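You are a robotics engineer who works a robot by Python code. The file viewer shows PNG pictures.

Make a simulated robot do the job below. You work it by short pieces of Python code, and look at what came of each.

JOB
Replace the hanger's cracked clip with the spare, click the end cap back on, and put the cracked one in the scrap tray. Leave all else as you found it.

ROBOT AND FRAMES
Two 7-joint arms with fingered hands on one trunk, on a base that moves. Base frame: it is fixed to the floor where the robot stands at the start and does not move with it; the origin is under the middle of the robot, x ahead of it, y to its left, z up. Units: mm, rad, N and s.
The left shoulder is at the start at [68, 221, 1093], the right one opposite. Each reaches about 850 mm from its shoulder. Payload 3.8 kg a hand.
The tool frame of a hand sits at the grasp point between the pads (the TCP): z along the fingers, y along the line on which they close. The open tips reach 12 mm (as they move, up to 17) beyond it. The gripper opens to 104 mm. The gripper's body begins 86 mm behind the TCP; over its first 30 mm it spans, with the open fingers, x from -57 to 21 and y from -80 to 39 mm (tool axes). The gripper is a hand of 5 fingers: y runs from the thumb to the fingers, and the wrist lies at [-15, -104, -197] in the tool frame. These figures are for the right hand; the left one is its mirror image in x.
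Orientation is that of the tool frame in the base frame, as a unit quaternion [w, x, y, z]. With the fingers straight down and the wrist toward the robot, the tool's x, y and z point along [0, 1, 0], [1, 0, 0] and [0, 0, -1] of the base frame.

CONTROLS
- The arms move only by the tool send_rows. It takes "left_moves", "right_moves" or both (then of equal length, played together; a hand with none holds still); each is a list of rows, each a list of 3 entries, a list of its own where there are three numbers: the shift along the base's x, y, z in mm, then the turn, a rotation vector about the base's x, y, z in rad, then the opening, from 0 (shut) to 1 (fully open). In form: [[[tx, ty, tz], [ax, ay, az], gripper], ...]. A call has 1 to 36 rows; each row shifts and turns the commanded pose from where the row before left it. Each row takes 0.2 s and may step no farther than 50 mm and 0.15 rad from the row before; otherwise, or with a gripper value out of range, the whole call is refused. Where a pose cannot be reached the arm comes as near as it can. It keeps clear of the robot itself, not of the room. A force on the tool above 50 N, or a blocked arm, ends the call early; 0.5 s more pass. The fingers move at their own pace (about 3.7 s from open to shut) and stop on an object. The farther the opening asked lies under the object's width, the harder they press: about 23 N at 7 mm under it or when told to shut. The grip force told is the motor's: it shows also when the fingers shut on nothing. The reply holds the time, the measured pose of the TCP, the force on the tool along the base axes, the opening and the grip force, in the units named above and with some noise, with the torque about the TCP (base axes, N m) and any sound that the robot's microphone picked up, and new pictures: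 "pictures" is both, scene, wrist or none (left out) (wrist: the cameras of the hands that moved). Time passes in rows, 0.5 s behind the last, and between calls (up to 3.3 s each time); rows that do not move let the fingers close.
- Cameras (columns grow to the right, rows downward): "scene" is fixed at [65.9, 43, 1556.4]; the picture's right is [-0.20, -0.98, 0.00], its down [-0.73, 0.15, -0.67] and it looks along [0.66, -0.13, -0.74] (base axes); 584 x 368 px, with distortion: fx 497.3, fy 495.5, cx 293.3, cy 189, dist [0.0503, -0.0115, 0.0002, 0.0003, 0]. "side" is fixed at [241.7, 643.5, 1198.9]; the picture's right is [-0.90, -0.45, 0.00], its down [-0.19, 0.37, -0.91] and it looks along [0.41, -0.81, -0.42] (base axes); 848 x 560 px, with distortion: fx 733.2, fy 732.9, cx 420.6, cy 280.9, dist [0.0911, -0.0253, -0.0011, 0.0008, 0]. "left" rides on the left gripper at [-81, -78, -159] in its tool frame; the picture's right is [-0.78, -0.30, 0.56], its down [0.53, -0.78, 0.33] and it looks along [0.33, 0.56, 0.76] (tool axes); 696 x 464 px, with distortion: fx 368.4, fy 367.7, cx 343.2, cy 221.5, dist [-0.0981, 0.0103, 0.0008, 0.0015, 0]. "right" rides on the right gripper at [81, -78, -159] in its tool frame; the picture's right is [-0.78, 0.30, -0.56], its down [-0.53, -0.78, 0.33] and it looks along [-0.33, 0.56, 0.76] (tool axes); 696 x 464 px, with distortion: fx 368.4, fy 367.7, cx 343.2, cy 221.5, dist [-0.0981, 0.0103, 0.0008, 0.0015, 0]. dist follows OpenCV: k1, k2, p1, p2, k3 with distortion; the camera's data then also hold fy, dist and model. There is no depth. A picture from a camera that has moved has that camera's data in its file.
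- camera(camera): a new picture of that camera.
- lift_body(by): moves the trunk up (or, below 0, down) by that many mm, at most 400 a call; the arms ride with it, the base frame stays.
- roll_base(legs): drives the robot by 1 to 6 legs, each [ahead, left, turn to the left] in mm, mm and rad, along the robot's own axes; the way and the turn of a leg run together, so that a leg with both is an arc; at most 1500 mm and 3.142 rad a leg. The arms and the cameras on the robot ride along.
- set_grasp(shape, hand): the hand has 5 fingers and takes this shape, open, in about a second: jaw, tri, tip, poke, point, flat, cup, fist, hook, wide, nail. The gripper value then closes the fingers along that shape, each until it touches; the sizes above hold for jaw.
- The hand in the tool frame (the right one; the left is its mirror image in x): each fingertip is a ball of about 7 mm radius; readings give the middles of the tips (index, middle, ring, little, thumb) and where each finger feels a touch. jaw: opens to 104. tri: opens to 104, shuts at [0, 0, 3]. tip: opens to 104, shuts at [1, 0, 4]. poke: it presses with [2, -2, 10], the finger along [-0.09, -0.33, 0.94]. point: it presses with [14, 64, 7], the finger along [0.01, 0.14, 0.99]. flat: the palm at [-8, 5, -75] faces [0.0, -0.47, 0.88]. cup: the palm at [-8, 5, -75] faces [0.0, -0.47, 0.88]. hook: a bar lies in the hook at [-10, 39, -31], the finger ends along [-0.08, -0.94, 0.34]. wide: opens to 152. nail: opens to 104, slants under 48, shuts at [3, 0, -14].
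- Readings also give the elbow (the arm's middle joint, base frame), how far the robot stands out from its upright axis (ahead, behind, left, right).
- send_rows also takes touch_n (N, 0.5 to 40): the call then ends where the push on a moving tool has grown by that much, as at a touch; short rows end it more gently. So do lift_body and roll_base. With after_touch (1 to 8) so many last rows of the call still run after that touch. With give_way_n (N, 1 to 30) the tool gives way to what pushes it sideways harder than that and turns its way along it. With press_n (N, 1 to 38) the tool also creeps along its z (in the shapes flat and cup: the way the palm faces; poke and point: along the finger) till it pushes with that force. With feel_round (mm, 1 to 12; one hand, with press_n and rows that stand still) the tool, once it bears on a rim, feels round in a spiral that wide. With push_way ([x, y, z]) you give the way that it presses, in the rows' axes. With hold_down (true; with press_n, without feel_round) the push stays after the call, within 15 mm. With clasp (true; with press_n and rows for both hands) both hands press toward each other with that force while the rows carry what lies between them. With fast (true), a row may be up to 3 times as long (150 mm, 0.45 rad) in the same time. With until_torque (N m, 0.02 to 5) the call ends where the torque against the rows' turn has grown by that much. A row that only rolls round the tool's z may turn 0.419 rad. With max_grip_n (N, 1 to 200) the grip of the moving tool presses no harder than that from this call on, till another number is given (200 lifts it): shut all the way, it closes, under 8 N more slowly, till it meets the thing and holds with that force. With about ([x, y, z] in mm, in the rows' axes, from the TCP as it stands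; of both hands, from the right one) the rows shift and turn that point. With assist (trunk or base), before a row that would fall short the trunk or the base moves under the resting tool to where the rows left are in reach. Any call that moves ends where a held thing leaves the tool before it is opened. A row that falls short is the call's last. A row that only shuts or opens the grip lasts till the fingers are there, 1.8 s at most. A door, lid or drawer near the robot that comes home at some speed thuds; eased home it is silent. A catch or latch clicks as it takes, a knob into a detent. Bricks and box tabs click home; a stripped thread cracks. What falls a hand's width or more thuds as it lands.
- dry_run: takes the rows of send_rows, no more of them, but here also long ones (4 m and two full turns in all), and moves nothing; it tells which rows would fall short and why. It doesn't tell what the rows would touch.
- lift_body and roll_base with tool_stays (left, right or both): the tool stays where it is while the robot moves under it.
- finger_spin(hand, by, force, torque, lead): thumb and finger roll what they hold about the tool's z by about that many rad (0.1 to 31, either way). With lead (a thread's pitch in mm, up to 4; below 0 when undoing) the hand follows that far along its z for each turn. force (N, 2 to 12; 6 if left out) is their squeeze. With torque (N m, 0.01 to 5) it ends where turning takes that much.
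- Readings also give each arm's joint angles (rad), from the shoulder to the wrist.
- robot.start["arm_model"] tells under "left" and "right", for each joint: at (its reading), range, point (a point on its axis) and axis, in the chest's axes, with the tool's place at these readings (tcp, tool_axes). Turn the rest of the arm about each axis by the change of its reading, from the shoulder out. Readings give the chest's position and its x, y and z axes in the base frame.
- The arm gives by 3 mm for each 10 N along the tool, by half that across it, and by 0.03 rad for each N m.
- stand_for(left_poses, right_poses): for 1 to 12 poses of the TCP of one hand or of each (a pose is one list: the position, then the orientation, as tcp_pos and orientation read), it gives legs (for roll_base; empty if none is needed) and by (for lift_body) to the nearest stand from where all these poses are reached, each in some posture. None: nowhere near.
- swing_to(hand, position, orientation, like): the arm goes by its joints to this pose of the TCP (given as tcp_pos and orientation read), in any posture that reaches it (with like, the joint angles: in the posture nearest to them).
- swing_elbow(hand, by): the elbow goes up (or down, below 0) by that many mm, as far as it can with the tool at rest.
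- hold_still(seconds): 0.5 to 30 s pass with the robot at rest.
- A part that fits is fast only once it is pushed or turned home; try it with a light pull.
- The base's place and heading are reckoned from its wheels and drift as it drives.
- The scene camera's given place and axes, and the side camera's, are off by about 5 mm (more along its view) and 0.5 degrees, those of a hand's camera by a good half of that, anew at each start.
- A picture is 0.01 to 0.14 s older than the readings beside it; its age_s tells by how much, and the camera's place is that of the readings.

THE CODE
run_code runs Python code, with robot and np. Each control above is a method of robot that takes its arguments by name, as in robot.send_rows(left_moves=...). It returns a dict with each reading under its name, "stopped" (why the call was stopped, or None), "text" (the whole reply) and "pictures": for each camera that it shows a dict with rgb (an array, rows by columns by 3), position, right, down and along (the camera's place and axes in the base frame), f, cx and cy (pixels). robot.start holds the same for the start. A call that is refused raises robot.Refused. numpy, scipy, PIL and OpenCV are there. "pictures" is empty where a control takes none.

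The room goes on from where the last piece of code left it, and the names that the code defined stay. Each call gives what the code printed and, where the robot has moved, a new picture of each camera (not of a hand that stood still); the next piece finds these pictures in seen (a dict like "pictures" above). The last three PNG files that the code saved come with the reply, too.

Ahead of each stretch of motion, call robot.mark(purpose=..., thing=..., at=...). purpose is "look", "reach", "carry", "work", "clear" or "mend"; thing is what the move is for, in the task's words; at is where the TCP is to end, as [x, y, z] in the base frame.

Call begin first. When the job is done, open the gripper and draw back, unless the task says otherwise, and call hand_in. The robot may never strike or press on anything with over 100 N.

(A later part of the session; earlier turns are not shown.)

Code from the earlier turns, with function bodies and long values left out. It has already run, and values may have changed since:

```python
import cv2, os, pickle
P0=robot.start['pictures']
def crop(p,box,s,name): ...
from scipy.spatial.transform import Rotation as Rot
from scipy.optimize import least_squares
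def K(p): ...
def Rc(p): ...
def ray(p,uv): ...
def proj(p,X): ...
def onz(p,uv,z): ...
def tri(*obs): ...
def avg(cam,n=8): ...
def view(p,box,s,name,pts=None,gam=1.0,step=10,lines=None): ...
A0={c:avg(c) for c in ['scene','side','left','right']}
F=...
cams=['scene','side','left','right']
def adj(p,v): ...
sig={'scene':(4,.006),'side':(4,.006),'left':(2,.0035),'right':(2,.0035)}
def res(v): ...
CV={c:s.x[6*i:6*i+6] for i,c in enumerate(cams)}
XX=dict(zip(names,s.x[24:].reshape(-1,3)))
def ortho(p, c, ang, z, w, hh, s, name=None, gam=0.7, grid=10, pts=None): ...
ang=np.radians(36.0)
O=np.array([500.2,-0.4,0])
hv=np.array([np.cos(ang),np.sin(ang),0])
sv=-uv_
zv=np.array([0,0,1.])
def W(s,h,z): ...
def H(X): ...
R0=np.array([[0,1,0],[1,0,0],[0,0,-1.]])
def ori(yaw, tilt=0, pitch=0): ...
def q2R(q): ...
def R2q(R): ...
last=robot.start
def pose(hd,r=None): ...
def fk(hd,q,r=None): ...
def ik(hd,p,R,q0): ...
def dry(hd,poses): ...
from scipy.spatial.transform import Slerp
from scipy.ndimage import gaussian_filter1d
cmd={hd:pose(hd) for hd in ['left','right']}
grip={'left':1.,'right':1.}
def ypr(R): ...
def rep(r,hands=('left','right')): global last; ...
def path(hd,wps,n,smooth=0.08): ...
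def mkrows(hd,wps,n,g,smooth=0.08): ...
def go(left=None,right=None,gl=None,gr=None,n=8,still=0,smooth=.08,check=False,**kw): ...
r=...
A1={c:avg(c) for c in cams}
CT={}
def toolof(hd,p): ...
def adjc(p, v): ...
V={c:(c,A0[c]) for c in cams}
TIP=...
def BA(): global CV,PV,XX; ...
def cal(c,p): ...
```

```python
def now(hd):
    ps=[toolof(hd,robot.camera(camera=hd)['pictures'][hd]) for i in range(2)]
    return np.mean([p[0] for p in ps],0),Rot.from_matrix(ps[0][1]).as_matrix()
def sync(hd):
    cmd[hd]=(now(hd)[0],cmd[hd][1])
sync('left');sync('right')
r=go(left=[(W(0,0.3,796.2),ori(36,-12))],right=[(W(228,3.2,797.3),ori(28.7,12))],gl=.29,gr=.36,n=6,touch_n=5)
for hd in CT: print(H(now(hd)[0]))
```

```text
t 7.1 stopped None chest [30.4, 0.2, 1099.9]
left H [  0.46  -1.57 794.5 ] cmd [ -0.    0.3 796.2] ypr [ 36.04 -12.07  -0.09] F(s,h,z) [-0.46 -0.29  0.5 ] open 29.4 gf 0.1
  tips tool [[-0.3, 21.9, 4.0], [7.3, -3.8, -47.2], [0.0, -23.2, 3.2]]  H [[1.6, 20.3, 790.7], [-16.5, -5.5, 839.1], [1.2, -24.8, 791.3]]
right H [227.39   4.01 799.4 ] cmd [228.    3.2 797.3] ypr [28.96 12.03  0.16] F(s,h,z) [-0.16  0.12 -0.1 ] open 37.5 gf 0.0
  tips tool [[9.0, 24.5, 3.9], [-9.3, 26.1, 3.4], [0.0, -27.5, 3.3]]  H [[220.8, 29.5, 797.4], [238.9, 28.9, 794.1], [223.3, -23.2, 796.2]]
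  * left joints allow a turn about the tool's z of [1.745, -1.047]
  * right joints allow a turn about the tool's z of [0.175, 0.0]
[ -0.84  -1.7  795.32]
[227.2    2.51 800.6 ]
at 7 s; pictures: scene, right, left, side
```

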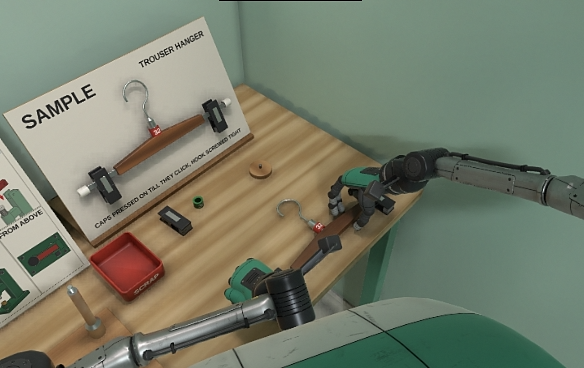

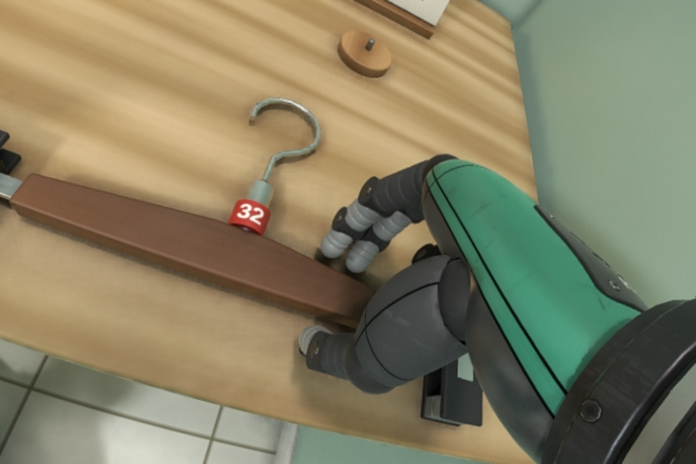

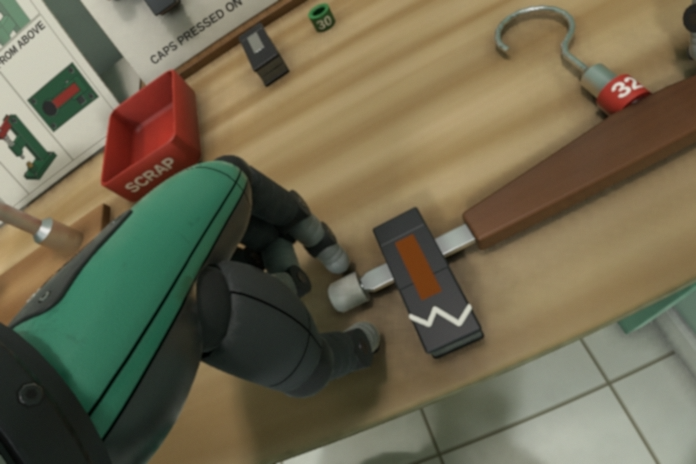

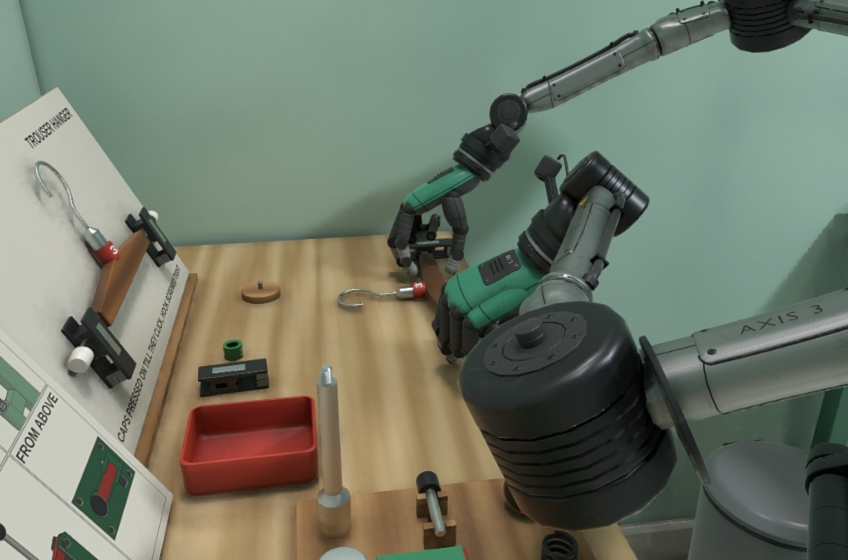

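```python
for hd in CT:
    for i in range(3):
        r=robot.camera(camera=hd); p=r['pictures'][hd]; print(hd,p['position'],p['along']*100,H(toolof(hd,p)[0]),ypr(toolof(hd,p)[1]))
    print('seen',seen[hd]['position'],'fk',H(fk(hd,last[hd+'_joint angles'])[0]),last[hd+'_joint angles'])
print(r.keys())
print(P0['left']['position'],A0['left']['position'],P0['right']['position'],A0['right']['position'])
A2={c:avg(c) for c in cams}
view(cal('left',A2['left']),(290,195,500,365),6,'a.png',pts=np.array(list(XX.values())),gam=.7)
view(cal('right',A2['right']),(0,80,420,400),3,'b.png',pts=np.array(list(XX.values())),step=20)
```

```text
left [461.5 -84.8 968. ] [ 35.26  46.42 -81.25] [ -0.84  -1.7  795.32] [ 35.97 -11.96  -0.21]
left [461.5 -84.8 968. ] [ 35.26  46.42 -81.25] [ -0.84  -1.7  795.32] [ 35.97 -11.96  -0.21]
left [461.5 -84.8 968. ] [ 35.26  46.42 -81.25] [ -0.84  -1.7  795.32] [ 35.97 -11.96  -0.21]
seen [461.5 -84.8 968. ] fk [  0.1   -0.91 796.92] [1.297, 0.391, -1.424, 1.911, 0.464, -1.806, 2.046]
right [ 547.3 -179.8  972. ] [ 56.58  12.25 -81.54] [227.2    2.51 800.6 ] [28.97 12.12 -0.03]
right [ 547.3 -179.8  972. ] [ 56.58  12.25 -81.54] [227.2    2.51 800.6 ] [28.97 12.12 -0.03]
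right [ 547.3 -179.8  972. ] [ 56.58  12.25 -81.54] [227.2    2.51 800.6 ] [28.97 12.12 -0.03]
seen [ 547.3 -179.8  972. ] fk [227.62   3.95 799.39] [-1.131, 2.403, 0.895, 1.372, 2.236, -0.485, -0.199]
dict_keys(['stopped', 'text', 'taken', 'pictures'])
[ 394.6   30.9 1162. ] [ 394.6   30.9 1162. ] [ 375.5 -241.4 1170.1] [ 375.5 -241.4 1170.1]
at 7 s; pictures: a.png, b.png
```

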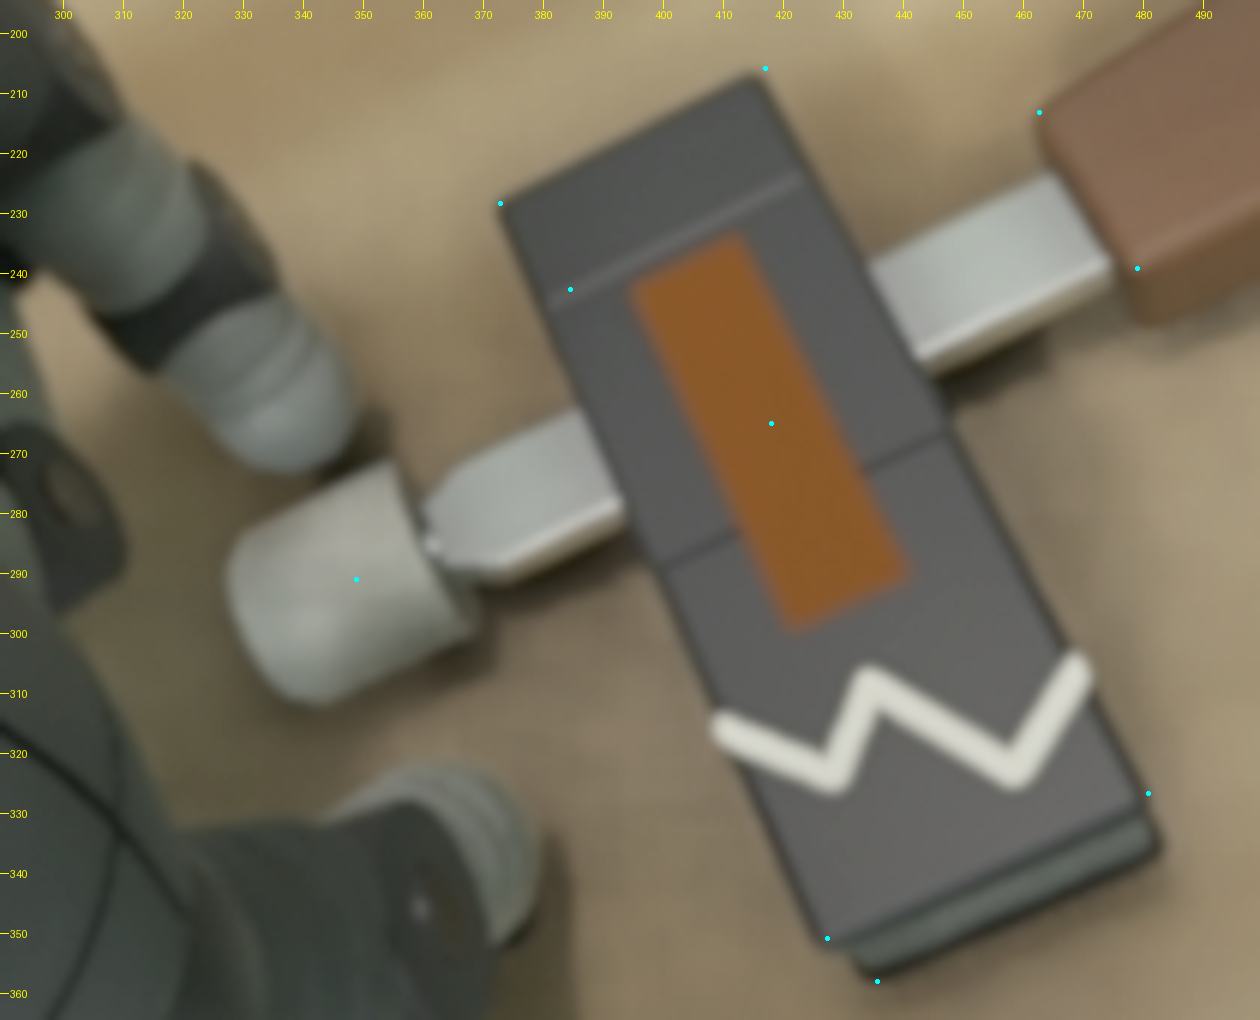

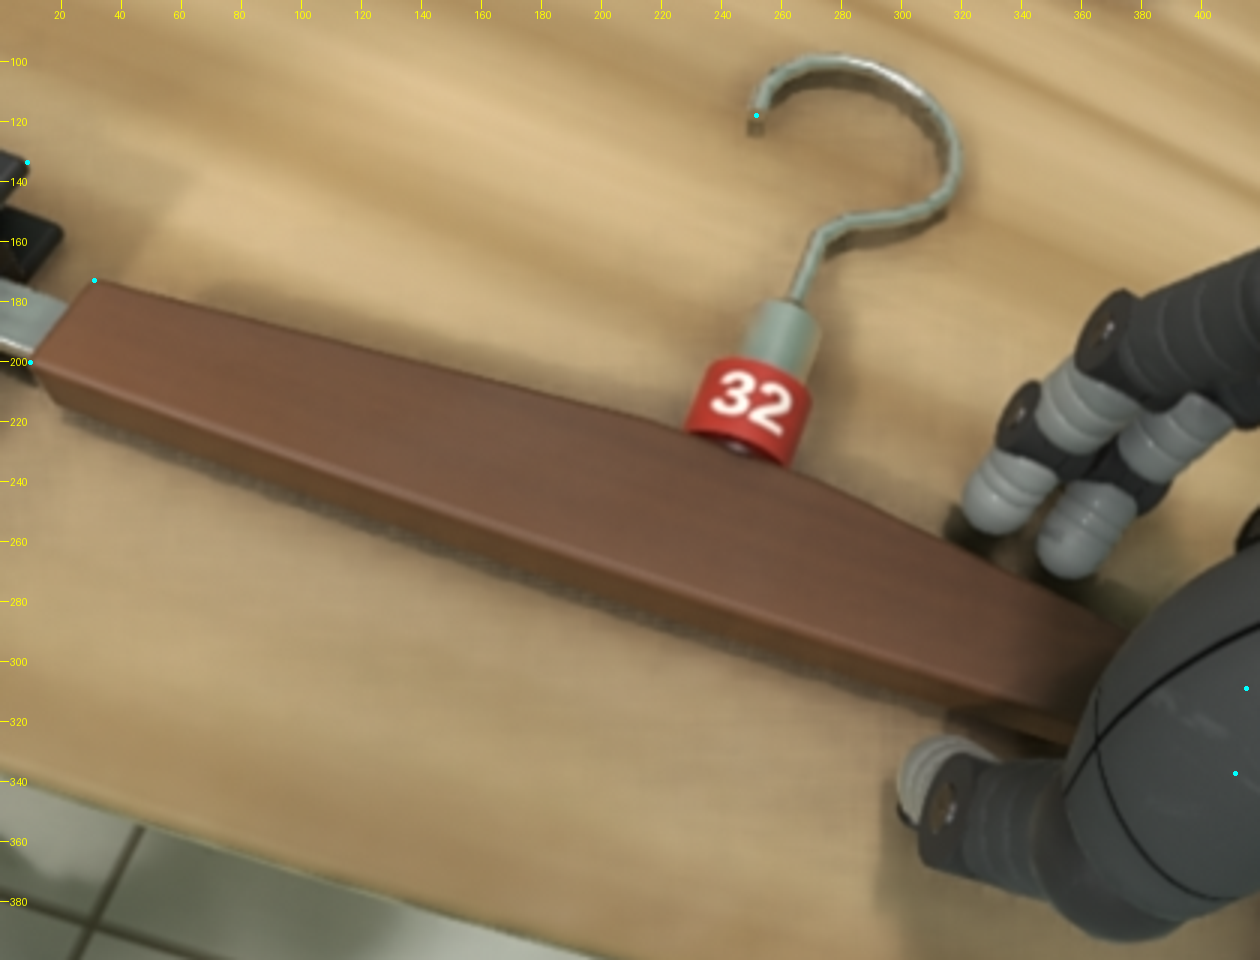

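```python
def rel(hd,s=0,h=0,z=0,R=None): return (cmd[hd][0]+s*sv+h*hv+z*zv, cmd[hd][1] if R is None else R)
cmd['left']=(W(0,-1,796.2),cmd['left'][1]); cmd['right']=(W(227.5,3.8,799.7),cmd['right'][1])
robot.mark(purpose='reach',thing='hanger',at=W(228,4,797).round().tolist())
rows=mkrows('right',[rel('right',0,0.3,-2.8)],2,[.33,.28])+[[[0,0,0],[0,0,0],0.0]]+[[[0,0,0],[0,0,0],0.0]]*2
r=robot.send_rows(right_moves=rows); cmd['right']=rel('right',0,.3,-2.8); grip['right']=0; rep(r)
A3={c:avg(c,4) for c in ['left','right']}
view(cal('left',A3['left']),(290,195,500,365),6,'a.png',pts=np.array(list(XX.values())),gam=.7)
view(cal('right',A3['right']),(0,80,520,440),2.5,'b.png',pts=np.array(list(XX.values())),step=20)
```

```text
t 9.0 stopped None chest [30.4, 0.2, 1099.9]
left H [  0.52  -1.49 794.6 ] cmd [  0.   -1.  796.2] ypr [ 36.04 -12.07  -0.09] F(s,h,z) [-0.13  0.34 -0.4 ] open 29.4 gf 0.1
  tips tool [[-0.3, 21.9, 4.0], [7.3, -3.8, -47.2], [0.0, -23.2, 3.2]]  H [[1.6, 20.4, 790.8], [-16.5, -5.4, 839.2], [1.2, -24.7, 791.4]]
right H [226.85   3.78 795.6 ] cmd [227.5   4.1 796.9] ypr [28.96 12.03  0.16] F(s,h,z) [-0.96  0.21 -0.2 ] open 23.0 gf 22.2
  tips tool [[8.3, 19.7, 3.0], [-9.3, 19.6, 3.0], [0.0, -15.0, 1.5]]  H [[220.6, 24.4, 794.3], [237.6, 22.2, 790.7], [224.7, -11.1, 794.2]]
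  * left_mean force [0.0, -0.12, -0.18]
  * right_mean force [0.08, -0.22, -0.28]
  * right_touch [[7.7, 14.9, 2.7], [-8.8, 13.9, 2.7], None, None, [1.4, -9.8, 2.2]]
  * right joints allow a turn about the tool's z of [0.175, 0.0]
at 9 s; pictures: scene, right, side, a.png, b.png
```

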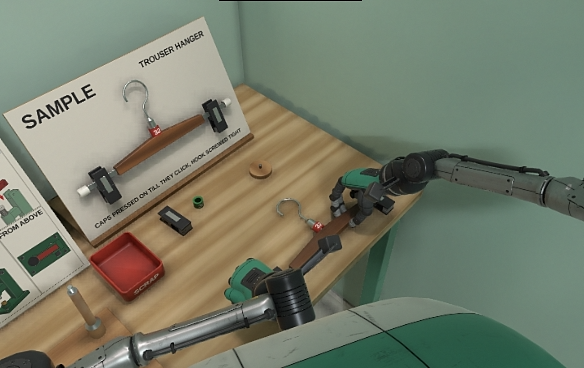

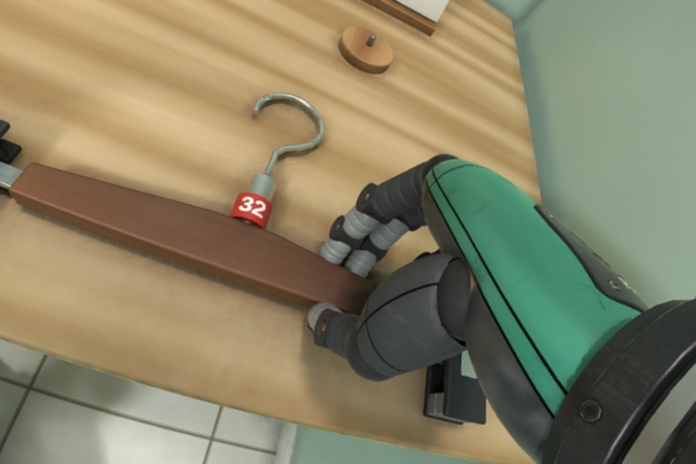

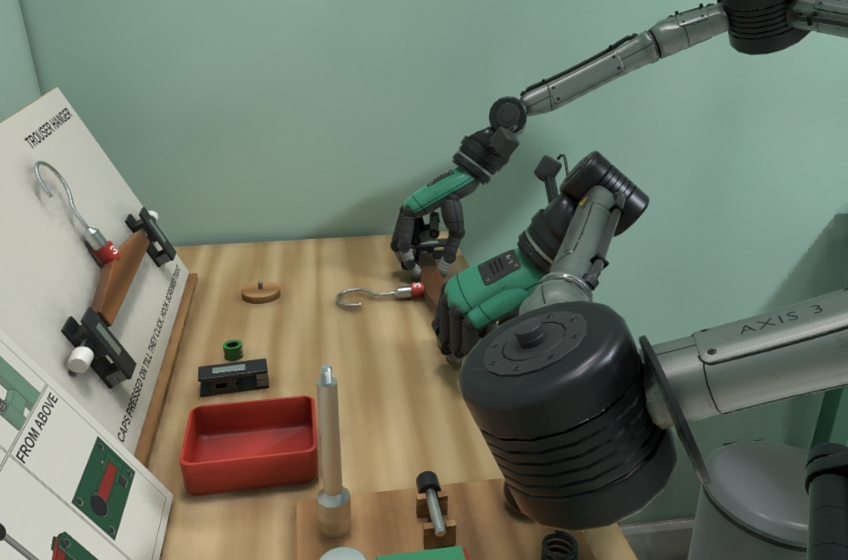

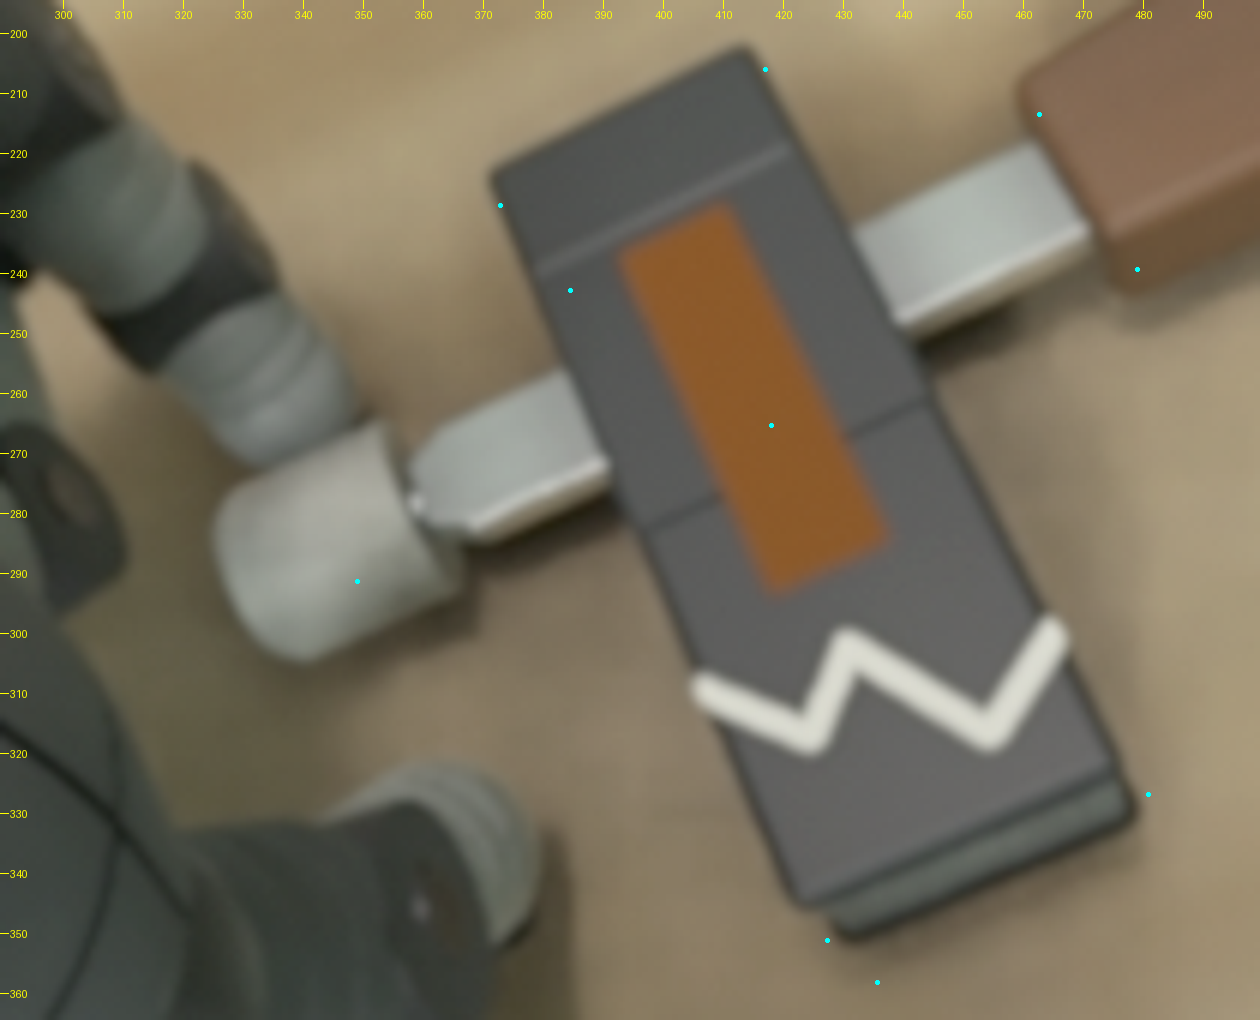

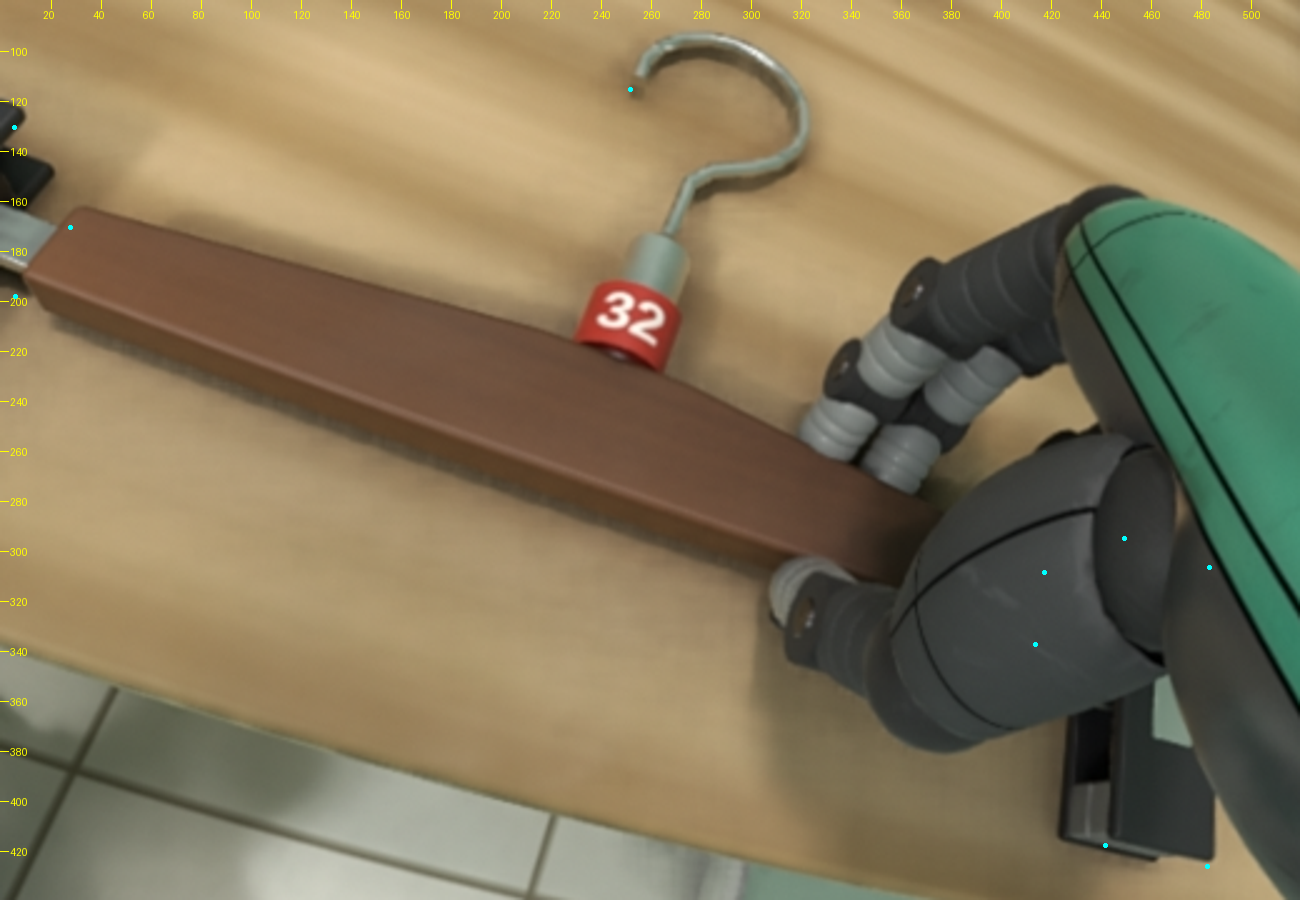

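```python
p=cal('left',A3['left']); print(H(onz(p,(345.3,284.7),792.4)))
robot.mark(purpose='reach',thing='end cap',at=W(0,3,796).round().tolist())
rows=mkrows('left',[rel('left',-0.3,4.3,0)],2,[.26,.22])+[[[0,0,0],[0,0,0],0.0]]*3
r=robot.send_rows(left_moves=rows); cmd['left']=rel('left',-.3,4.3,0); grip['left']=0; rep(r)
A4={c:avg(c,4) for c in ['left']}
view(cal('left',A4['left']),(290,195,500,365),6,'a.png',gam=.7)
```

```text
[  0.21   4.34 792.4 ]
t 11.3 stopped None chest [30.2, 0.2, 1099.9]
left H [ -2.88   3.7  798.3 ] cmd [ -0.3   3.3 796.2] ypr [ 35.93 -12.16  -0.15] F(s,h,z) [ 0.49 -0.35  2.5 ] open 13.1 gf 16.4
  tips tool [[-2.2, 10.9, 3.4], [8.6, -2.6, -56.2], [0.0, -11.1, 1.7]]  H [[-0.0, 14.6, 795.5], [-23.1, 1.0, 851.4], [-2.5, -7.4, 796.6]]
right H [227.01   3.67 796.1 ] cmd [227.5   4.1 796.9] ypr [28.96 12.03  0.16] F(s,h,z) [-0.68 -0.25  0.2 ] open 22.9 gf 23.0
  tips tool [[8.3, 19.7, 3.0], [-9.3, 19.6, 3.0], [0.0, -15.0, 1.5]]  H [[220.7, 24.3, 794.8], [237.8, 22.1, 791.2], [224.9, -11.2, 794.7]]
  * left_mean force [0.32, 0.42, 2.6]
  * left_touch [[-0.6, 8.7, 4.8], None, None, None, [-0.3, -6.2, 3.7]]
  * right_mean force [0.06, -0.34, 0.1]
  * right_touch [[7.8, 14.7, 2.5], [-9.0, 14.4, 3.0], None, None, [1.1, -10.1, 1.8]]
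  * left joints allow a turn about the tool's z of [1.745, -1.047]
at 11 s; pictures: scene, left, side, a.png
```

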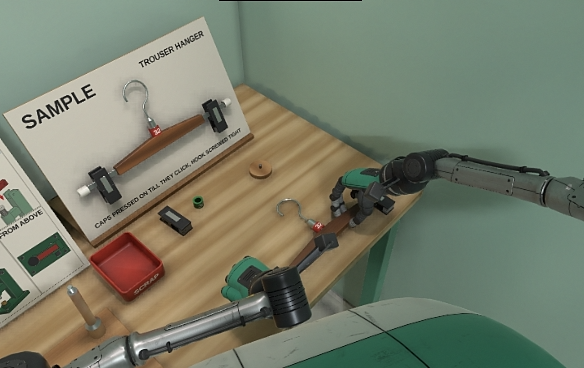

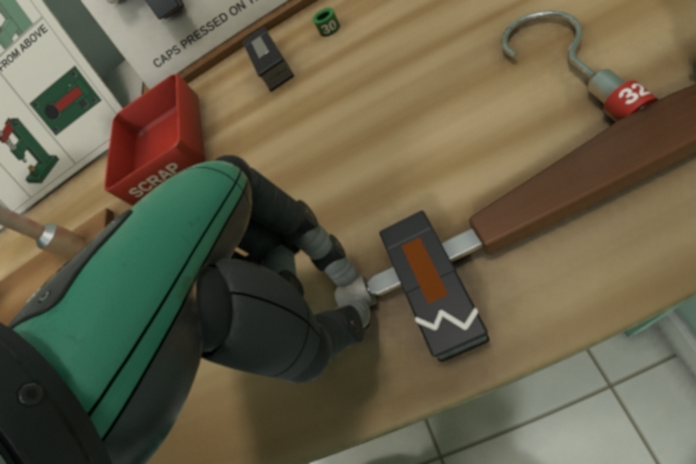

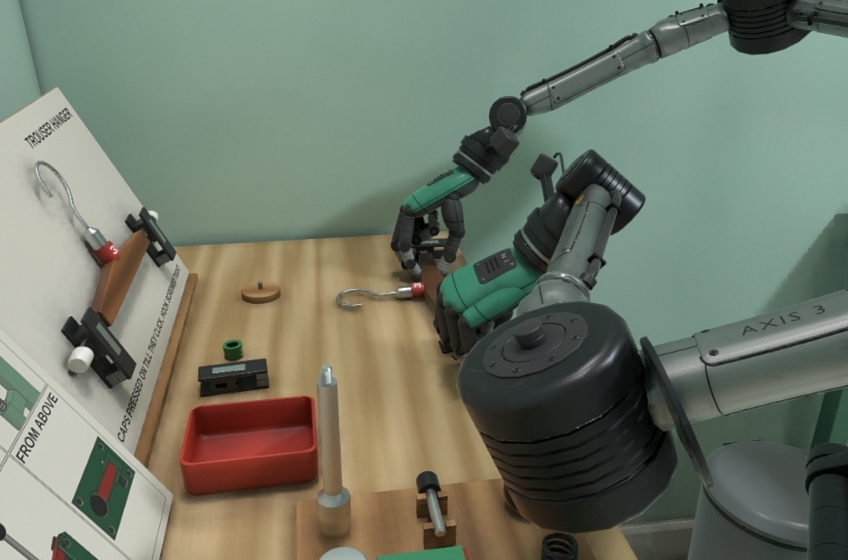

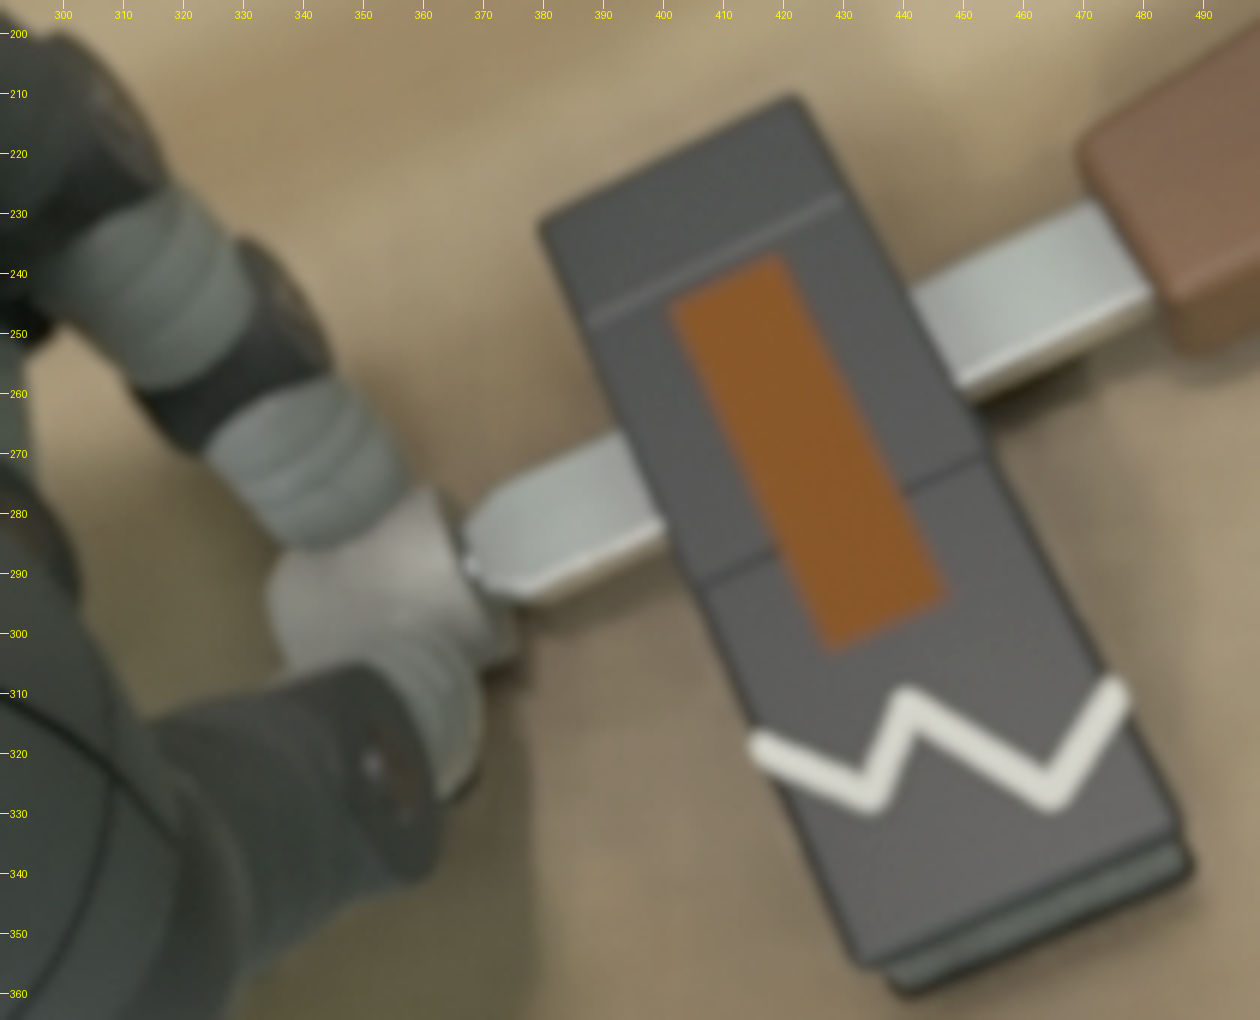

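```python
for k,A in [('A2',A2),('A3',A3),('A4',A4)]:
    p,R=toolof('left',A['left']); print(k,H(p),ypr(R))
print('fk',H(fk('left',last['left_joint angles'])[0]))
def gray(p): return cv2.cvtColor(p['rgb'],cv2.COLOR_RGB2GRAY)
def track(pa,pb,uvs,guess=None,w=21):
    a=np.array(uvs,np.float32).reshape(-1,1,2); g=a.copy() if guess is None else np.array(guess,np.float32).reshape(-1,1,2)
    b,st,e=cv2.calcOpticalFlowPyrLK(gray(pa),gray(pb),a,g,winSize=(w,w),maxLevel=2,flags=cv2.OPTFLOW_USE_INITIAL_FLOW,criteria=(3,50,.001))
    return b[:,0],e[:,0]
pa=cal('left',A3['left']); pb=cal('left',A4['left'])
fe=[((320,12),796),((255,42),802),((268,78),785),((160,166),800),((128,188),800),((44,232),830),((505,52),789),((625,88),800),((414,202),802),((372,223),802),((430,303),802),((462,208),798),((424,345),802)]
X=np.array([onz(pa,u,z) for u,z in fe]); uvb,e=track(pa,pb,[u for u,z in fe],proj(pb,X))
print(np.c_[uvb-proj(pb,X),e])
s=least_squares(lambda v:np.r_[(proj(adj(pb,v),X)-uvb).ravel()/.2,v[3:]/.004],np.zeros(6),loss='soft_l1',x_scale='jac')
q=adj(A4['left'],s.x); p,R=toolof('left',q); print(H(p),ypr(R),s.fun*.2)
```

```text
A2 [ -0.84  -1.7  795.32] [ 35.97 -11.96  -0.21]
A3 [ -0.8   -1.61 795.42] [ 35.96 -11.96  -0.21]
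A4 [ -2.61   4.71 799.5 ] [ 35.85 -12.13  -0.15]
fk [ -2.06   4.24 799.23]
[[-0.48 -1.74  5.07]
 [-0.23 -1.64  4.26]
 [-0.57 -1.49  2.72]
 [-0.17 -1.5  13.14]
 [-0.49 -1.78  7.38]
 [-0.97 -2.41  5.91]
 [-0.71 -2.13  1.9 ]
 [ 0.46 -2.89  4.01]
 [-1.34 -3.55  3.47]
 [-1.76 -3.12  3.63]
 [-1.48 -3.13  3.  ]
 [-0.62 -2.61  4.31]
 [-2.04 -3.55  2.16]]
[ -2.69   3.5  798.09] [ 35.9  -12.15  -0.31] [ 0.2   0.26 -0.03  0.11  0.19 -0.13 -0.47 -0.49 -0.15 -0.2   0.16  0.08  0.09 -0.16 -1.05 -0.15  0.04  0.54  0.35  0.16 -0.13 -0.03 -0.58 -0.43
  0.28  0.45  0.07 -0.12  0.07]
at 11 s; pictures: none, as the robot has not moved
```

```python
def intool(hd,p):
    q=dict(p); q['position']=CT[hd][0].copy(); q['right'],q['down'],q['along']=CT[hd][1].T; return cal(hd,q)
pt=intool('left',A4['left'])
o,d=ray(pt,(354.5,295.3))
for y in (-2,-1,0,1,2): print(o+d*(y-o[1])/d[1])
def circ(c,r,ax,n=36):
    ax=np.array(ax,float)/np.linalg.norm(ax); a=np.cross(ax,[.3,.5,.8]);a/=np.linalg.norm(a);b=np.cross(ax,a); t=np.linspace(0,2*np.pi,n+1)[:,None]
    return np.array(c)+r*(np.cos(t)*a+np.sin(t)*b)
T=np.array(last['left_fingertips'])
view(pt,(300,240,400,340),10,'a.png',gam=.6,pts=np.r_[T[[0,4]],[[-0.6,8.7,4.8],[-.3,-6.2,3.7]]],lines=[circ(T[0],6.4,T[0]-o),circ(T[4],7,T[4]-o)])
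T=np.array([[-0.3, 21.9, 4.0],[0.0, -23.2, 3.2]])
view(intool('left',A3['left']),(300,230,400,360),8,'b.png',gam=.6,pts=T,lines=[circ(T[0],6.4,T[0]-o),circ(T[1],7,T[1]-o)])
```

```text
[-3.36 -2.    3.1 ]
[-2.28 -1.    5.3 ]
[-1.21  0.    7.49]
[-0.14  1.    9.69]
[ 0.94  2.   11.89]
at 11 s; pictures: a.png, b.png
```

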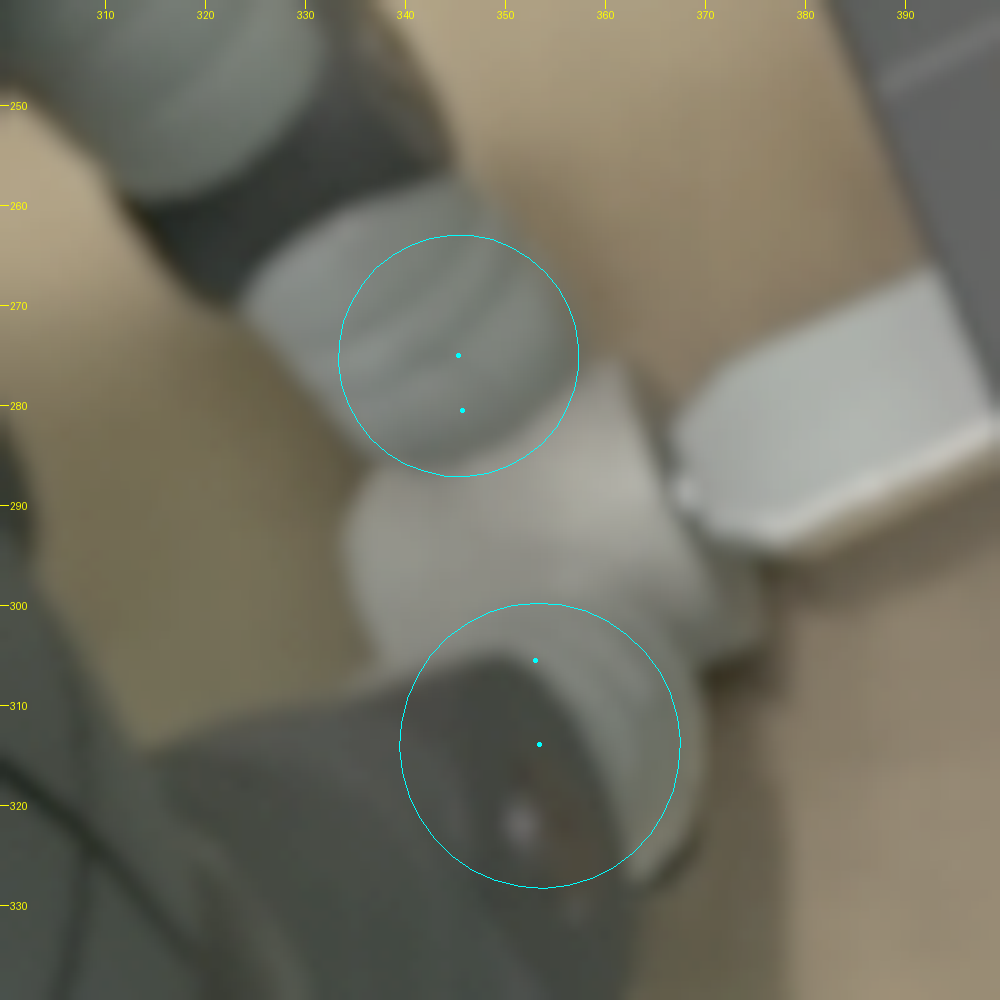

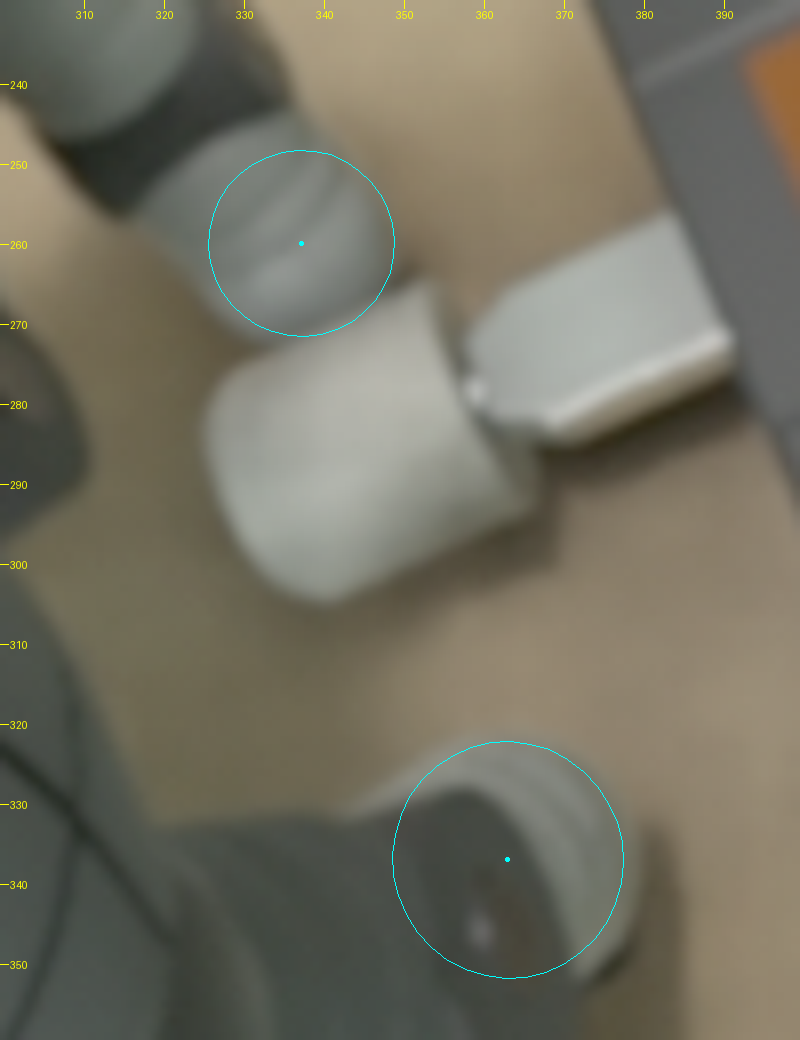

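```python
def fkp(hd,r=None):
    r=r or last; a,b,_=fk(hd,r[hd+'_joint angles'],r); return a,Rot.from_matrix(b).as_matrix()
LOG=[]
def rep(r,hands=('left','right')):
    global last; last=r; LOG.append((r,dict(cmd)))
    print('t',r['time_s'],'stopped',r['stopped'],'chest',r['chest position'])
    for hd in hands:
        p,R=pose(hd,r); f=np.array(r.get(hd+'_mean force',r[hd+'_contact_force'])); pf,Rf=fkp(hd,r)
        print(hd,'read',H(p),'fk',H(pf),'cmd',H(cmd[hd][0]),'ypr',ypr(R),'F(s,h,z)',np.array([f@sv,f@hv,f[2]]),'open',r[hd+'_opening'],'gf',r[hd+'_grasp_force'])
        T=np.array(r[hd+'_fingertips']); print('  tips tool',T[[0,1,4]].tolist(),' H',H(pf+T@Rf.T)[[0,1,4]].round(1).tolist())
    for k in r:
        if k not in robot.start and 'joints allow' not in k and 'mean force' not in k: print('  *',k,r[k])
cmd['left']=(W(-2.05,3.55,797.8),cmd['left'][1])
robot.mark(purpose='reach',thing='end cap',at=W(-1,4,794).round().tolist())
Z=[0,0,0]
t=rel('left',0.6,0.5,-3.8)
rows=[[Z,Z,.23]]+mkrows('left',[t],2,.23)
r=robot.send_rows(left_moves=rows,touch_n=5); cmd['left']=t; grip['left']=.23; rep(r)
```

```text
t 13.2 stopped None chest [30.5, 0.2, 1099.9]
left read [ -1.89   4.71 793.3 ] fk [ -1.53   4.54 793.7 ] cmd [ -1.45   4.05 794.  ] ypr [ 36.04 -12.07  -0.09] F(s,h,z) [ 0.85 -0.37 -0.4 ] open 20.5 gf 0.1
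  tips tool [[0.0, 18.7, 4.6], [7.4, -4.0, -48.4], [-0.2, -19.5, 3.6]]  H [[-0.6, 23.2, 789.2], [-18.8, 0.5, 839.5], [-0.6, -15.0, 790.2]]
right read [227.49   3.81 795.9 ] fk [228.6    4.53 796.  ] cmd [227.5   4.1 796.9] ypr [28.96 12.03  0.16] F(s,h,z) [-0.57 -0.45  0.  ] open 22.9 gf 23.6
  tips tool [[8.3, 19.7, 3.0], [-9.3, 19.6, 3.0], [0.0, -15.0, 1.5]]  H [[222.4, 25.2, 794.8], [239.4, 22.9, 791.1], [226.4, -10.3, 794.6]]
  * right_touch [[8.6, 14.4, 3.0], [-9.6, 14.0, 2.9], None, None, [0.6, -10.1, 2.6]]
at 13 s; pictures: scene, left, side
```

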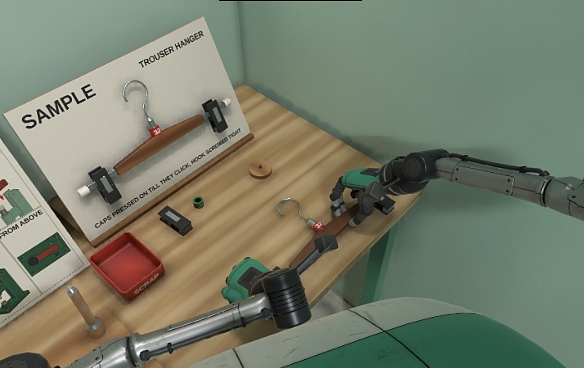

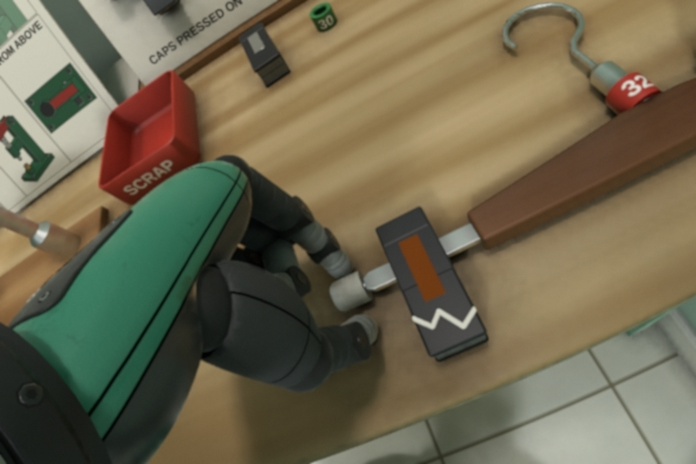

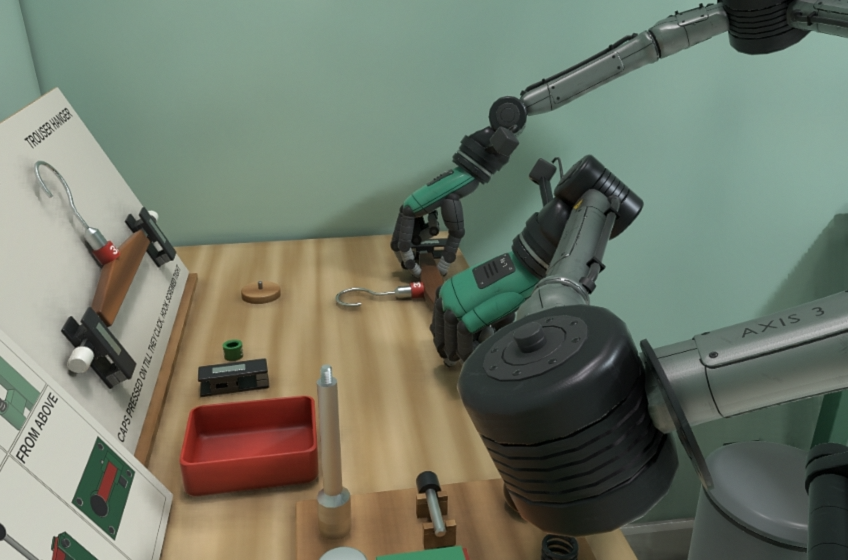

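```python
A5={'left':avg('left',6)}; r5=last
r=robot.send_rows(left_moves=[[Z,Z,0.]]*3); grip['left']=0; rep(r)
A6={'left':avg('left',6)}; r6=last
view(A6['left'],(290,195,500,365),6,'a.png',gam=.7)
```

```text
t 15.1 stopped None chest [30.5, 0.2, 1099.9]
left read [ -0.15   4.56 791.3 ] fk [ -0.63   4.55 793.84] cmd [ -1.45   4.05 794.  ] ypr [ 36.04 -12.07  -0.09] F(s,h,z) [0.61 0.15 0.26] open 11.5 gf 10.5
  tips tool [[-1.1, 10.9, 3.1], [7.4, -3.3, -58.0], [-1.0, -11.8, 3.2]]  H [[1.1, 15.5, 791.1], [-20.0, 1.2, 849.0], [1.0, -7.2, 790.9]]
right read [227.49   3.81 796.  ] fk [229.16   4.37 796.35] cmd [227.5   4.1 796.9] ypr [28.8  12.03  0.18] F(s,h,z) [-0.28 -0.14  0.03] open 22.6 gf 23.0
  tips tool [[8.5, 18.5, 4.2], [-7.9, 19.3, 2.8], [0.0, -15.0, 1.5]]  H [[222.4, 23.9, 794.0], [238.7, 22.6, 791.9], [227.0, -10.5, 794.9]]
  * left_touch [[-0.8, 7.4, 0.6], None, None, None, [0.0, -8.3, 0.5]]
  * right_touch [[8.8, 14.4, 3.1], [-7.9, 14.6, 2.6], None, None, [0.8, -9.8, 1.6]]
at 15 s; pictures: scene, left, side, a.png
```

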